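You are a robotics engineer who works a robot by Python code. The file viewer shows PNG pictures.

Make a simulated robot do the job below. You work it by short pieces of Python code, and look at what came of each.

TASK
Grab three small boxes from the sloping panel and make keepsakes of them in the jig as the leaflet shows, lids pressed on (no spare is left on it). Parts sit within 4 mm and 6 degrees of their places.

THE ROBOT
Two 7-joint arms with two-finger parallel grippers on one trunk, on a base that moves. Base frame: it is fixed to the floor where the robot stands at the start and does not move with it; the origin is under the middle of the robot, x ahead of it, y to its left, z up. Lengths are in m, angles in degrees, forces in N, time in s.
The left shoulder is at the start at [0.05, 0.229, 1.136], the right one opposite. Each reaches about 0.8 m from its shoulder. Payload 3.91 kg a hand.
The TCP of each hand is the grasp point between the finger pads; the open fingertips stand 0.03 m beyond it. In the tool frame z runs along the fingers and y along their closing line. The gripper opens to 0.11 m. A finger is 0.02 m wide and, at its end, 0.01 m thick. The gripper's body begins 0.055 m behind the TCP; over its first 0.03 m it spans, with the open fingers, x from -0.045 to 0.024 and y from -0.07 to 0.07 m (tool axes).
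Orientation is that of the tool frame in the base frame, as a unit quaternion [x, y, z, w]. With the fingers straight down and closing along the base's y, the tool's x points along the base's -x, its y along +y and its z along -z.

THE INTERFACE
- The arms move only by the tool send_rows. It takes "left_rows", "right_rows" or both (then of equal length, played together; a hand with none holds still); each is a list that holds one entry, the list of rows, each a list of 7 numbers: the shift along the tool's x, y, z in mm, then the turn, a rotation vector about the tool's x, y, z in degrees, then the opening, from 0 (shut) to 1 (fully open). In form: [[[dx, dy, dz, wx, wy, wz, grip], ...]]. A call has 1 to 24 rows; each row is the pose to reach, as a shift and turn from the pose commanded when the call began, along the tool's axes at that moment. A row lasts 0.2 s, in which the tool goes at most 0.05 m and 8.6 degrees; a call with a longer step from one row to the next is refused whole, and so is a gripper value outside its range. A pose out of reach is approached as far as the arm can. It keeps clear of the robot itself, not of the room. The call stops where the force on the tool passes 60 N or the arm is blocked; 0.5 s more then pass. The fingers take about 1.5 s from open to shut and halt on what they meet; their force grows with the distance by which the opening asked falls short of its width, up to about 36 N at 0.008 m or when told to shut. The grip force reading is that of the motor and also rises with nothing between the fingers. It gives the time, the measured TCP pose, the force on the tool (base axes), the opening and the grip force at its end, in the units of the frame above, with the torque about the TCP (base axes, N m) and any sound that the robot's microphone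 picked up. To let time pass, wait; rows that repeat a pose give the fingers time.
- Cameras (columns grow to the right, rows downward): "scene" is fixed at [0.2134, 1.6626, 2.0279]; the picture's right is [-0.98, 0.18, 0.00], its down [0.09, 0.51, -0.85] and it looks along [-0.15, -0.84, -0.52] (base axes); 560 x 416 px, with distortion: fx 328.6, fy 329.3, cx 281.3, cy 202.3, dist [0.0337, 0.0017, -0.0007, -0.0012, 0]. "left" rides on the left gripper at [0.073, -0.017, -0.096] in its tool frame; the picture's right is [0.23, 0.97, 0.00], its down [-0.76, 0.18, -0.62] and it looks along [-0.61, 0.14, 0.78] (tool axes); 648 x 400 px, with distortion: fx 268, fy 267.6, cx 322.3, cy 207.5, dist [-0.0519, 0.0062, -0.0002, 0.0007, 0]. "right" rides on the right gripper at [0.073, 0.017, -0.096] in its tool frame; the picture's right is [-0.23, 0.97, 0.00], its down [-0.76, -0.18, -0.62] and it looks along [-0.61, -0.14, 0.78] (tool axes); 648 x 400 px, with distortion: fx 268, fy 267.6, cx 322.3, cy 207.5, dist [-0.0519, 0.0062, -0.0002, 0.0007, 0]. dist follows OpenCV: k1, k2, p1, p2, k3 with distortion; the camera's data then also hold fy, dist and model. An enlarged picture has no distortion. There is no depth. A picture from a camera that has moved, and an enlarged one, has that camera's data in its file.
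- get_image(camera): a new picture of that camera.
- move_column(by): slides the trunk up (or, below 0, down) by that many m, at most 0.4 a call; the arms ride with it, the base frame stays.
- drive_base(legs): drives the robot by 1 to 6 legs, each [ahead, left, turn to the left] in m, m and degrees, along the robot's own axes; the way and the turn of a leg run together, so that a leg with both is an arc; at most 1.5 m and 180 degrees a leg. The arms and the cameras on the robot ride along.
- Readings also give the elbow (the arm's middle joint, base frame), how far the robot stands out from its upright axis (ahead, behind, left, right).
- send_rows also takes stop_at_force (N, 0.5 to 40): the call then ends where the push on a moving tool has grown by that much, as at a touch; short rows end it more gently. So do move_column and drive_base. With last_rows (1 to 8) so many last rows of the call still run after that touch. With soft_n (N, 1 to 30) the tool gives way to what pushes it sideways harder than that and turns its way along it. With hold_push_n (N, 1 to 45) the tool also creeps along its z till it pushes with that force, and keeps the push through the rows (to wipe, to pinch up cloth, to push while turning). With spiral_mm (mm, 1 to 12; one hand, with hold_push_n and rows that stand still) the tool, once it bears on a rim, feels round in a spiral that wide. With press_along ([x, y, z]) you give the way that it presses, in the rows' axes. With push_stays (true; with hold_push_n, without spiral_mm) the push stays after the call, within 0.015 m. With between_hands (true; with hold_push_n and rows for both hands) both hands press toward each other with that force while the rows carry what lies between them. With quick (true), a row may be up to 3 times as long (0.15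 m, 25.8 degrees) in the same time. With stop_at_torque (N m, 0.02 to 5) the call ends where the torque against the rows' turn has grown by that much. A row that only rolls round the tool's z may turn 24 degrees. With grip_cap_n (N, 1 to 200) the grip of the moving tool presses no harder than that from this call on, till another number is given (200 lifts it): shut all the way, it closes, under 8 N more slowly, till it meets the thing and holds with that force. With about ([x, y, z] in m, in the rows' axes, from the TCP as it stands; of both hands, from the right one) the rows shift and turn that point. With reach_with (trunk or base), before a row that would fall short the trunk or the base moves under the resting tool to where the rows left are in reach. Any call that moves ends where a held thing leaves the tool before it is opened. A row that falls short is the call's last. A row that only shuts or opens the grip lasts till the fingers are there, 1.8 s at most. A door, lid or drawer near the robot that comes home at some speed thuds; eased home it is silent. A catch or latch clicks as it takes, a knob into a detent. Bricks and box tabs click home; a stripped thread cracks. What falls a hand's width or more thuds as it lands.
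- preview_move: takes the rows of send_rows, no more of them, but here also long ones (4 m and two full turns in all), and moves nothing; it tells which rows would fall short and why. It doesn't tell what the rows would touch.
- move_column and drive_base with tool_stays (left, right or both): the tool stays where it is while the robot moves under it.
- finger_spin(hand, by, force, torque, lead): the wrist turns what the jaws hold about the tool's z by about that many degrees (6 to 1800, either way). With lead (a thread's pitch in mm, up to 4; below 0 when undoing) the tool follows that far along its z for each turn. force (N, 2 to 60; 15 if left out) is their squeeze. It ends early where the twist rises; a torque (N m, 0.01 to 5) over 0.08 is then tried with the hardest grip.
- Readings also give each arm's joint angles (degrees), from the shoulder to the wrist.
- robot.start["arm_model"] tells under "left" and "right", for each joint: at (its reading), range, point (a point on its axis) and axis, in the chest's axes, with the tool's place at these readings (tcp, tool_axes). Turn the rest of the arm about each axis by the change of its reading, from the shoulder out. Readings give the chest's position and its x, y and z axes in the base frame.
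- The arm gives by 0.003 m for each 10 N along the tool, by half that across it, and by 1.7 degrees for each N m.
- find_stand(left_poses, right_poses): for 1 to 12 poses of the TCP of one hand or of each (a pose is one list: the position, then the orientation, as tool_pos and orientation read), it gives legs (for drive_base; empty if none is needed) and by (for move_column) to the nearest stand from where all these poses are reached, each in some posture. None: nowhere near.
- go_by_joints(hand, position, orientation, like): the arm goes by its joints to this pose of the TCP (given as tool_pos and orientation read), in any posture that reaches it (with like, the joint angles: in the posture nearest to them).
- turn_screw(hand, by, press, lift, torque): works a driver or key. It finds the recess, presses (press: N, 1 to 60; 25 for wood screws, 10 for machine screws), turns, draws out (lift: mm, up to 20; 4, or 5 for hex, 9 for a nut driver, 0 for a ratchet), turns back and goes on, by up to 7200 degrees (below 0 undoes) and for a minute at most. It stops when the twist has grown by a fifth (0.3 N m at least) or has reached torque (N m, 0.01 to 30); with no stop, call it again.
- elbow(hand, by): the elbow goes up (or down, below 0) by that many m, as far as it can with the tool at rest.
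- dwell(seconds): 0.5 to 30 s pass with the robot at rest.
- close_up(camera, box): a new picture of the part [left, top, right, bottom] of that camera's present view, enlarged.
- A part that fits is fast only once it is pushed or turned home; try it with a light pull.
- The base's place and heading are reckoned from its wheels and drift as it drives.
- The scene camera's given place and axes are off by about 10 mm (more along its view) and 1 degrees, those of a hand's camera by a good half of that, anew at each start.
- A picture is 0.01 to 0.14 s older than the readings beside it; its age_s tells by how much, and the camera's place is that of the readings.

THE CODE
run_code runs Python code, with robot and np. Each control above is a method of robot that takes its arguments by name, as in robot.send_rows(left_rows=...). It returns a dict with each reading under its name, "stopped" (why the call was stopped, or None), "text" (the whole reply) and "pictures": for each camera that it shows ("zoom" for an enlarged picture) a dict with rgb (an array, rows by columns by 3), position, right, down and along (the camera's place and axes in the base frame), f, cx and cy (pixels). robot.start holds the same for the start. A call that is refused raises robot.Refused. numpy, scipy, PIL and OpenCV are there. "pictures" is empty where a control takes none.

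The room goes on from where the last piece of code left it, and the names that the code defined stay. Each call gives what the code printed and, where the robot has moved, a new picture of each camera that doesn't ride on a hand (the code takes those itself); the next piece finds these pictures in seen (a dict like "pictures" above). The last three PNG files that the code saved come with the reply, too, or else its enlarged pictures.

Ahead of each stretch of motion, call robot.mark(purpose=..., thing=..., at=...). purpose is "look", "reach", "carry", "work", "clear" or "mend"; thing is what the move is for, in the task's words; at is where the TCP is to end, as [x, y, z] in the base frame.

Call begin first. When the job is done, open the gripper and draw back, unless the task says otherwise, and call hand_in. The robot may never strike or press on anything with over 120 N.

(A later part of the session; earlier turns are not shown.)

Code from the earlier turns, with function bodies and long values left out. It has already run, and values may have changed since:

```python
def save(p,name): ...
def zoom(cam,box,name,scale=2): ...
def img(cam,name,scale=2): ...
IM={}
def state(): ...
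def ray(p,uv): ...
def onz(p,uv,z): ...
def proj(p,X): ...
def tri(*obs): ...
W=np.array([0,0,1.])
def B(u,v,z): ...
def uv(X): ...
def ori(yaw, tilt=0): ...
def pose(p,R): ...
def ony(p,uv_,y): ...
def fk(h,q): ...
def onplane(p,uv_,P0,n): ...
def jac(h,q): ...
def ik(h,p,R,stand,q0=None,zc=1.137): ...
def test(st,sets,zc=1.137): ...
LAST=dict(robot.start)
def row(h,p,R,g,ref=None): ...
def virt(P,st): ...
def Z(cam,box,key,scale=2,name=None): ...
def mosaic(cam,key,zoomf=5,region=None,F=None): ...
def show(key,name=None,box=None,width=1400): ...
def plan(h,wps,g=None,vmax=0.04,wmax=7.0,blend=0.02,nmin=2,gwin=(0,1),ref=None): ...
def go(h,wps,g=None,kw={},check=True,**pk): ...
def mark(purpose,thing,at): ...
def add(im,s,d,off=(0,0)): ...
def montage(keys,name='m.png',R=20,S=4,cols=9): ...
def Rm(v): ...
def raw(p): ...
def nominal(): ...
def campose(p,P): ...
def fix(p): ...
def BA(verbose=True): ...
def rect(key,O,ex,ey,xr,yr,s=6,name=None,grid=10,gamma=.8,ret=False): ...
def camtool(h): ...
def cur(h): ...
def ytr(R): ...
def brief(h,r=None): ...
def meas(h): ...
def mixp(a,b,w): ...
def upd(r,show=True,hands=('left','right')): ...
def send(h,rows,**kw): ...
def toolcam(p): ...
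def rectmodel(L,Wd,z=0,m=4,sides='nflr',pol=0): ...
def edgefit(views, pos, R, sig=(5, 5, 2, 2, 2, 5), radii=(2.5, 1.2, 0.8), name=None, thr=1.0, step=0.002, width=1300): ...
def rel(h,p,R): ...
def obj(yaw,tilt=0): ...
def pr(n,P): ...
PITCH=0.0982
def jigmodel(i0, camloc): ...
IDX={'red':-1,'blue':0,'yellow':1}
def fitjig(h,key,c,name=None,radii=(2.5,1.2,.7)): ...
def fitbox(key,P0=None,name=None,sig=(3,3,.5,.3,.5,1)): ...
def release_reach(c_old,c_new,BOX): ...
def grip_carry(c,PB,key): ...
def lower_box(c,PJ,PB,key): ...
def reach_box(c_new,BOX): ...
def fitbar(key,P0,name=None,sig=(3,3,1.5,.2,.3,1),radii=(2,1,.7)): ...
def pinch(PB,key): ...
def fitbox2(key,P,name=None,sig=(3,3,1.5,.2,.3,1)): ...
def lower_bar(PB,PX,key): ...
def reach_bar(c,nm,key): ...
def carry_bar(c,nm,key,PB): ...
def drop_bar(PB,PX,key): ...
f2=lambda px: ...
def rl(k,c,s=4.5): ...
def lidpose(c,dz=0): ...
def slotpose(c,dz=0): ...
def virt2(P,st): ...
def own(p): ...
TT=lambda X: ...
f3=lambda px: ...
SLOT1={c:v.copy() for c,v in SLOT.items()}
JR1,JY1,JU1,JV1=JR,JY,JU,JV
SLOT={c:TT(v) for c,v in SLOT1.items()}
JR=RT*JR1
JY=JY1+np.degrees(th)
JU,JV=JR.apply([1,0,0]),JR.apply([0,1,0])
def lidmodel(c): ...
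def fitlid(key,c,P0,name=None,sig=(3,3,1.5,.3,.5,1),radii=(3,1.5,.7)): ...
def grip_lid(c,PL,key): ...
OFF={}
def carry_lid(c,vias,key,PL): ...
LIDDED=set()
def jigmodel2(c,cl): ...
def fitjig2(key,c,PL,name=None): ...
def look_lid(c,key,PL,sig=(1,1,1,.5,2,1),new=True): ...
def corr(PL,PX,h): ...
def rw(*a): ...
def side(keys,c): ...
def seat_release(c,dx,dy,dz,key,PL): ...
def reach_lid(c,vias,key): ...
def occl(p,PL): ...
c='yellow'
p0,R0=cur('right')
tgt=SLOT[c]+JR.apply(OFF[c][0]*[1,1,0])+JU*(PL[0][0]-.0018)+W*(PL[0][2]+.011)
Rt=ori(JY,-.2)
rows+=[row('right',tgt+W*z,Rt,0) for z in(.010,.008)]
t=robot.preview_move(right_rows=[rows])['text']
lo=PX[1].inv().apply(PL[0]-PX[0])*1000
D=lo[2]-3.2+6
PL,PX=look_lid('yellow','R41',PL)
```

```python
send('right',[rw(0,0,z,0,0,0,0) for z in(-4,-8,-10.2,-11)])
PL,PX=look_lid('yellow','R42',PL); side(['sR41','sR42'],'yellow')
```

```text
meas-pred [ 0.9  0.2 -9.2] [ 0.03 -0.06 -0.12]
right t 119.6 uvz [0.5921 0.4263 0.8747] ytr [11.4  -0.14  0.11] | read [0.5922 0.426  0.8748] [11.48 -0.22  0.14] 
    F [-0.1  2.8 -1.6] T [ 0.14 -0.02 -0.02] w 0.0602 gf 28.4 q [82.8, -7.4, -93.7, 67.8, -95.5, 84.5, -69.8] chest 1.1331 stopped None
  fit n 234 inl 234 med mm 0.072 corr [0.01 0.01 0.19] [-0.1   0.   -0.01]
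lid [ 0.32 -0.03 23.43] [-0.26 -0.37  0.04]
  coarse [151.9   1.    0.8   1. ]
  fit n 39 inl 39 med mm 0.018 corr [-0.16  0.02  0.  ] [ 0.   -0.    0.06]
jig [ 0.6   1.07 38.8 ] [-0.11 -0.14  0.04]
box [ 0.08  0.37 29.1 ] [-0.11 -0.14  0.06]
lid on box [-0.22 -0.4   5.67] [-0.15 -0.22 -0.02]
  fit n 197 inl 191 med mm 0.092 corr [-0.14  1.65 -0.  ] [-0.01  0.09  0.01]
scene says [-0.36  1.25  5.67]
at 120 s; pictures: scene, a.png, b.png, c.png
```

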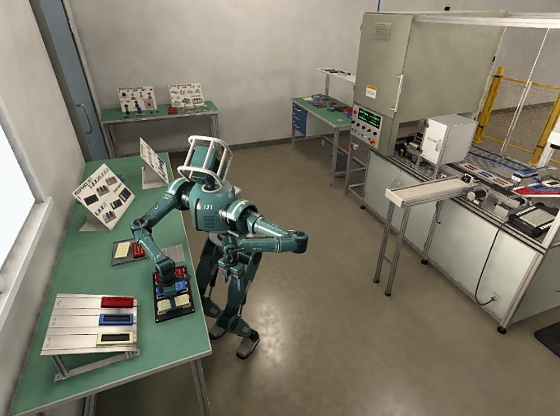

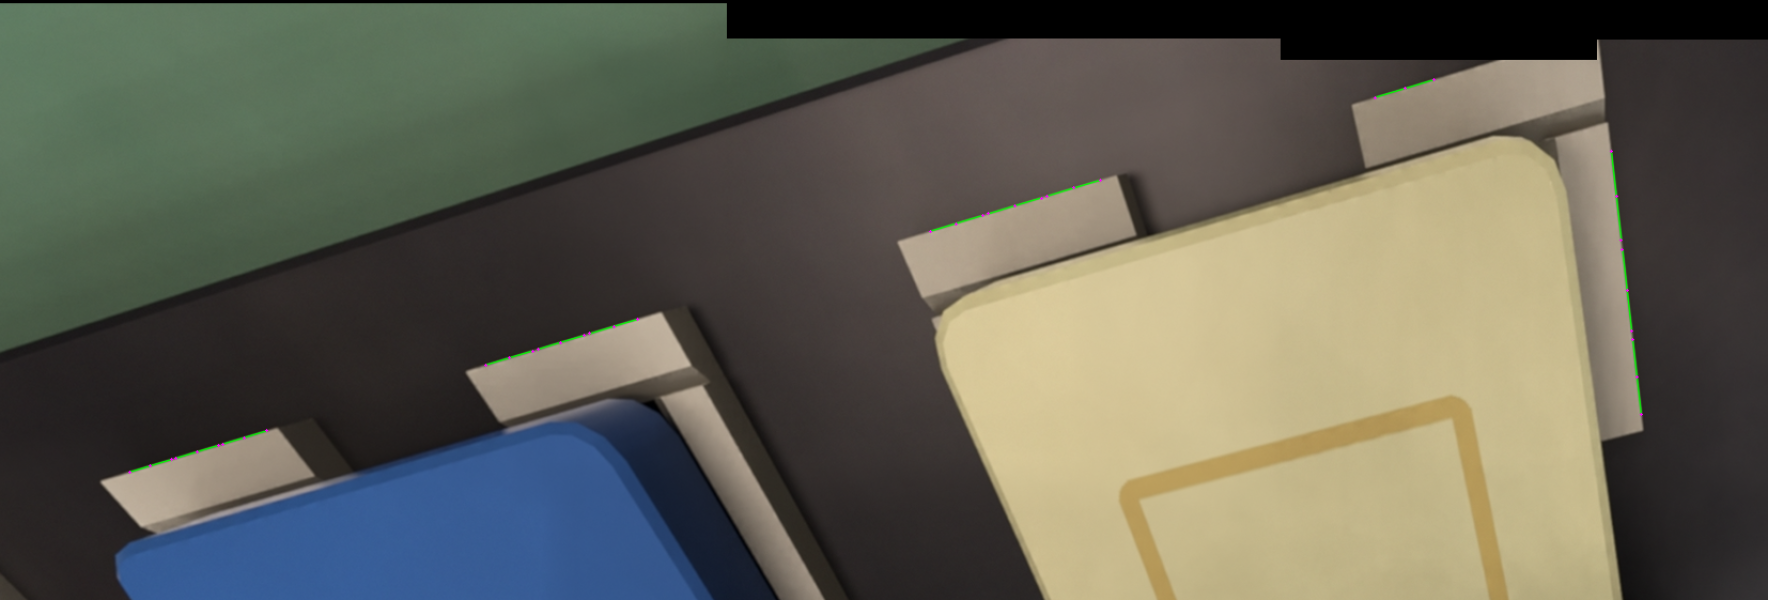

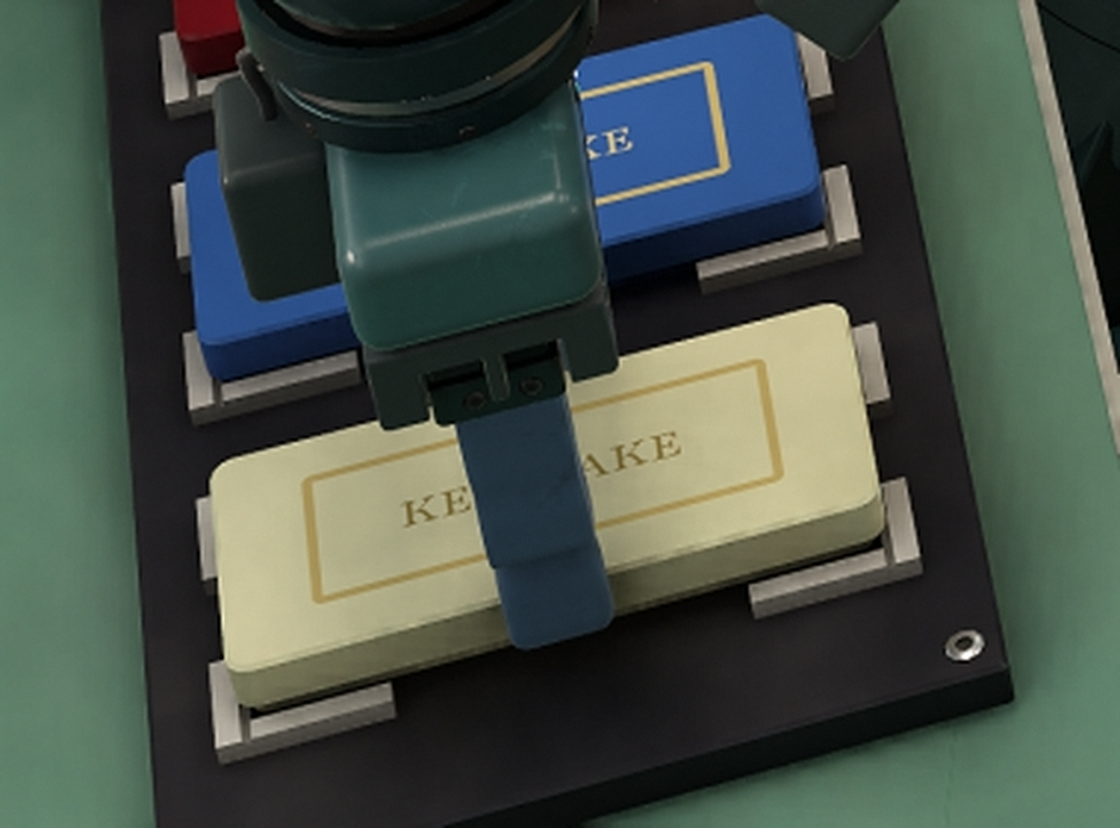

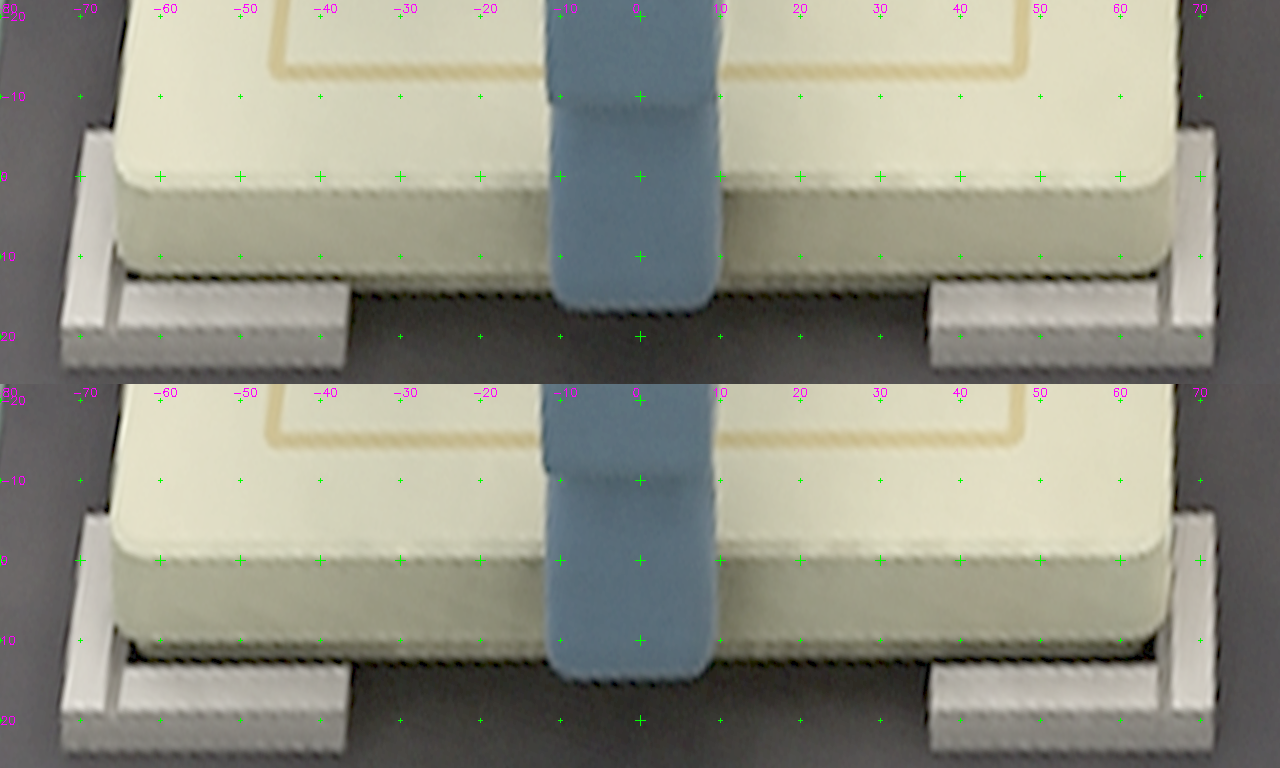

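```python
PL,PX=seat_release('yellow',.1,1.2,4.2,'R43',PL); LIDDED.add('yellow')
p0,R0=cur('right'); end=B(.57,.30,1.01)
mark('clear','yellow lid',end)
go('right',[(p0+W*.07,R0),(end,ori(JY))],blend=.04)
mosaic('right','R44',zoomf=4,region=(0,0,648,280)); show('R44')
Z('scene',[35,215,215,365],'s_end'); Z('scene',[145,260,205,325],'s_end2'); fix(IM['s_end2'])
LIDDED_=set(LIDDED); 
PJ=fitjig('right','R44','blue',radii=(3,1.5,.8))
for c in IDX:
    P0_=(PJ[0]+PJ[1].apply([0,IDX[c]*PITCH,.0128]),PJ[1]); P=fitlid('R44',c,P0_,sig=(3,3,2,.5,1,1))
    print(c,(PJ[1].inv().apply(P[0]-PJ[0])*1000-[0,IDX[c]*PITCH*1000,0]).round(1),(PJ[1].inv()*P[1]).as_rotvec(degrees=True).round(2))
    Ps=edgefit([(IM['s_end2'],lidmodel(c))],SLOT1[c]+W*.0024,JR1,sig=(3,3,.05,.05,.5,.5),radii=(3,1.5,1),thr=1); print('   scene',(JR1.inv().apply(Ps[0]-SLOT1[c])*1000).round(1))
```

```text
meas-pred [-0.6  0.6  2.4] [-0.05  0.04 -0.01]
right t 120.6 uvz [0.5914 0.4281 0.873 ] ytr [11.36 -0.1   0.1 ] | read [0.5912 0.427  0.8732] [11.36 -0.1   0.13] 
    F [ 0.4 -1.   4.4] T [ 0.13 -0.06  0.01] w 0.0602 gf 28.4 q [82.6, -8.0, -93.9, 66.8, -95.6, 84.4, -70.3] chest 1.1347 stopped None
meas-pred [ 0.1 -0.1  0.6] [ 0.01  0.02 -0.13]
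right t 121.6 uvz [0.5915 0.428  0.8733] ytr [11.36 -0.09  0.04] | read [0.5912 0.4271 0.8733] [11.36 -0.13 -0.1 ] 
    F [0.  0.1 0. ] T [0.02 0.03 0.04] w 0.0781 gf 0.1 q [82.7, -8.0, -93.9, 66.8, -95.5, 84.6, -70.2] chest 1.1346 stopped None
   >> left_mean force: [-0.11, -0.02, 0.23]
   >> right_mean force: [0.25, -0.1, 0.13]
  fit n 234 inl 234 med mm 0.074 corr [ 0.09  0.03 -1.23] [ 0.06 -0.03 -0.01]
lid [ 0.22 -0.   23.65] [-0.2  -0.4   0.03]
  coarse [174.4   1.4   0.4  -2.5]
  fit n 57 inl 57 med mm 0.022 corr [-0.04  0.35 -1.86] [ 0.01 -0.07 -0.01]
jig [ 0.27 -0.67 35.71] [-0.02 -0.16  0.02]
box [-0.25 -1.38 26.01] [-0.02 -0.16  0.04]
lid on box [-0.46  1.37  2.36] [-0.18 -0.24 -0.01]
  fit n 201 inl 194 med mm 0.094 corr [-0.03 -0.51  0.  ] [-0.    0.    0.03]
scene says [-0.49  0.86  2.36]
meas-pred [-0.9 -0.1 -1.4] [-0.   -0.14  0.1 ]
right t 123.4 uvz [0.5695 0.2999 1.0093] ytr [11.38 -0.07  0.05] | read [0.5689 0.3    1.0077] [11.36 -0.1   0.13] 
    F [ 0.5 -0.6 -0.3] T [ 0.01 -0.   -0.02] w 0.0781 gf 0.2 q [94.6, 11.8, -82.7, 105.2, -83.5, 96.7, -51.5] chest 1.1346 stopped None
  fit n 122 inl 95 med mm 0.091 corr [ 0.97 -0.04  3.23] [0.43 0.03 0.3 ]
  fit n 234 inl 234 med mm 0.045 corr [-2.17  0.45  0.32] [-0.35 -0.08 -0.48]
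red [-2.2  0.5 13.1] [-0.35 -0.08 -0.48]
  fit n 234 inl 228 med mm 0.097 corr [-0.03 -0.38  0.  ] [-0.01 -0.13  0.07]
   scene [-0.  -0.4  2.4]
  fit n 234 inl 234 med mm 0.043 corr [-0.94  0.09 -1.06] [-0.14 -0.25 -0.31]
blue [-0.9  0.1 11.7] [-0.14 -0.25 -0.31]
  fit n 234 inl 231 med mm 0.065 corr [ 0.66 -0.27  0.  ] [-0.02 -0.08  0.1 ]
   scene [ 0.7 -0.3  2.4]
  fit n 234 inl 234 med mm 0.105 corr [-1.09  0.33 -2.26] [-0.37 -0.31 -0.27]
yellow [-1.1  0.3 10.5] [-0.37 -0.31 -0.27]
  fit n 234 inl 227 med mm 0.065 corr [0.06 0.23 0.  ] [-0.01 -0.04  0.09]
   scene [0.1 0.2 2.4]
at 123 s; pictures: scene, R44.png, s_end.png, s_end2.png
```

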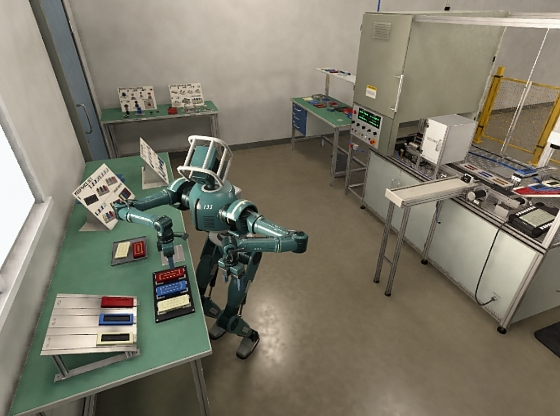

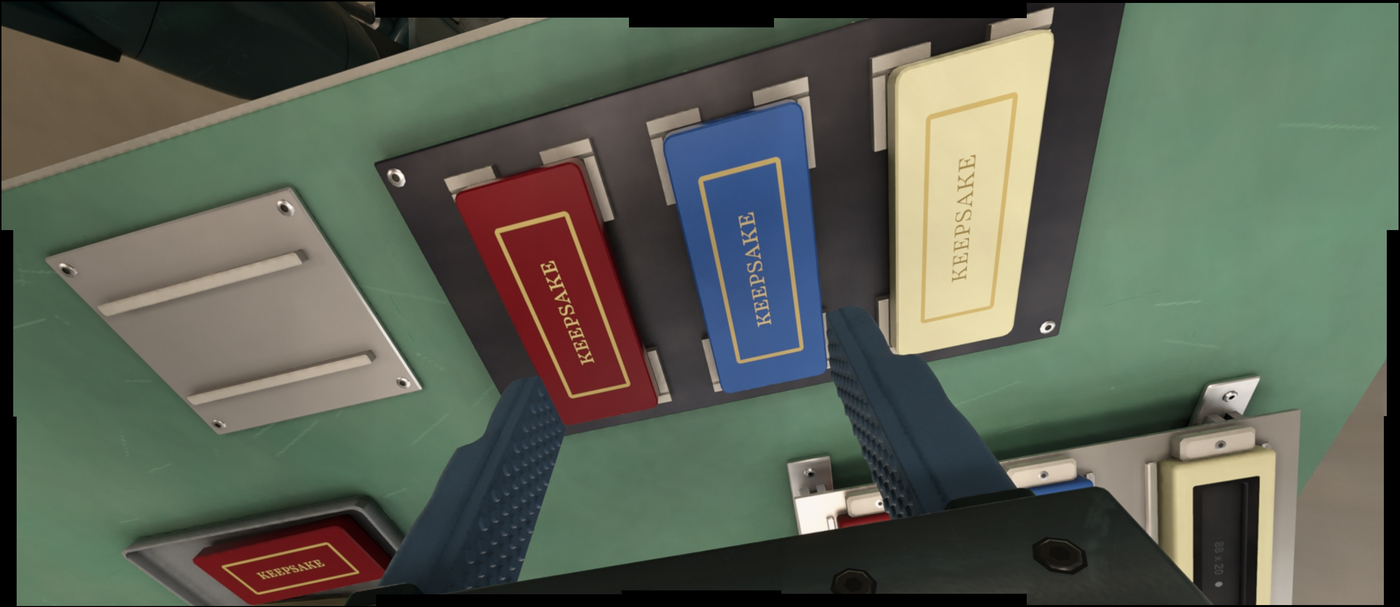

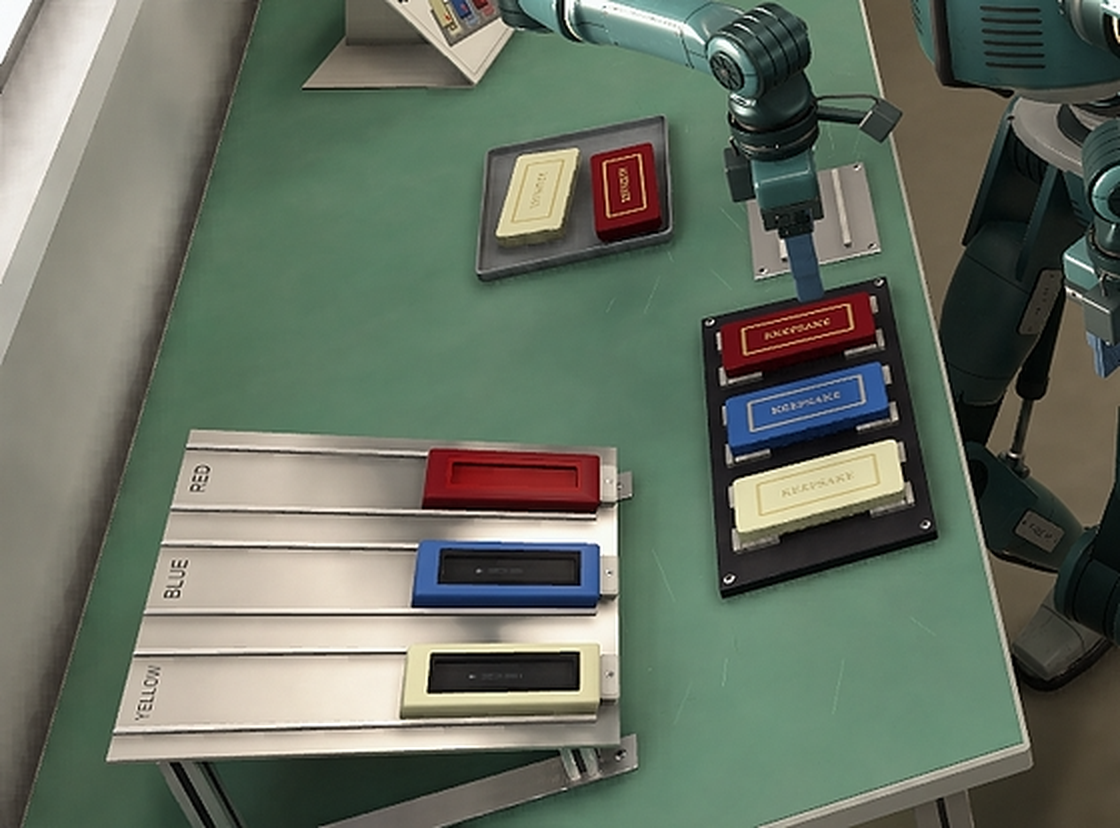

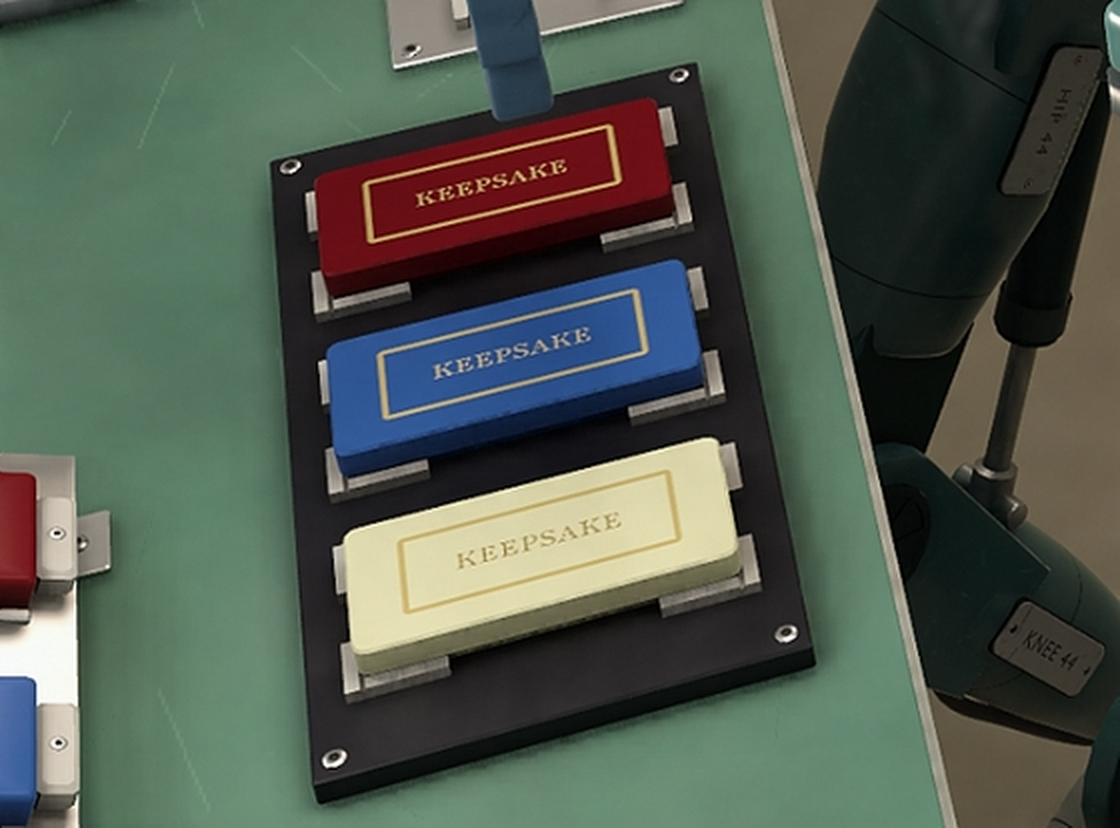

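Request:
hand_in()

```text
Handed in.
```

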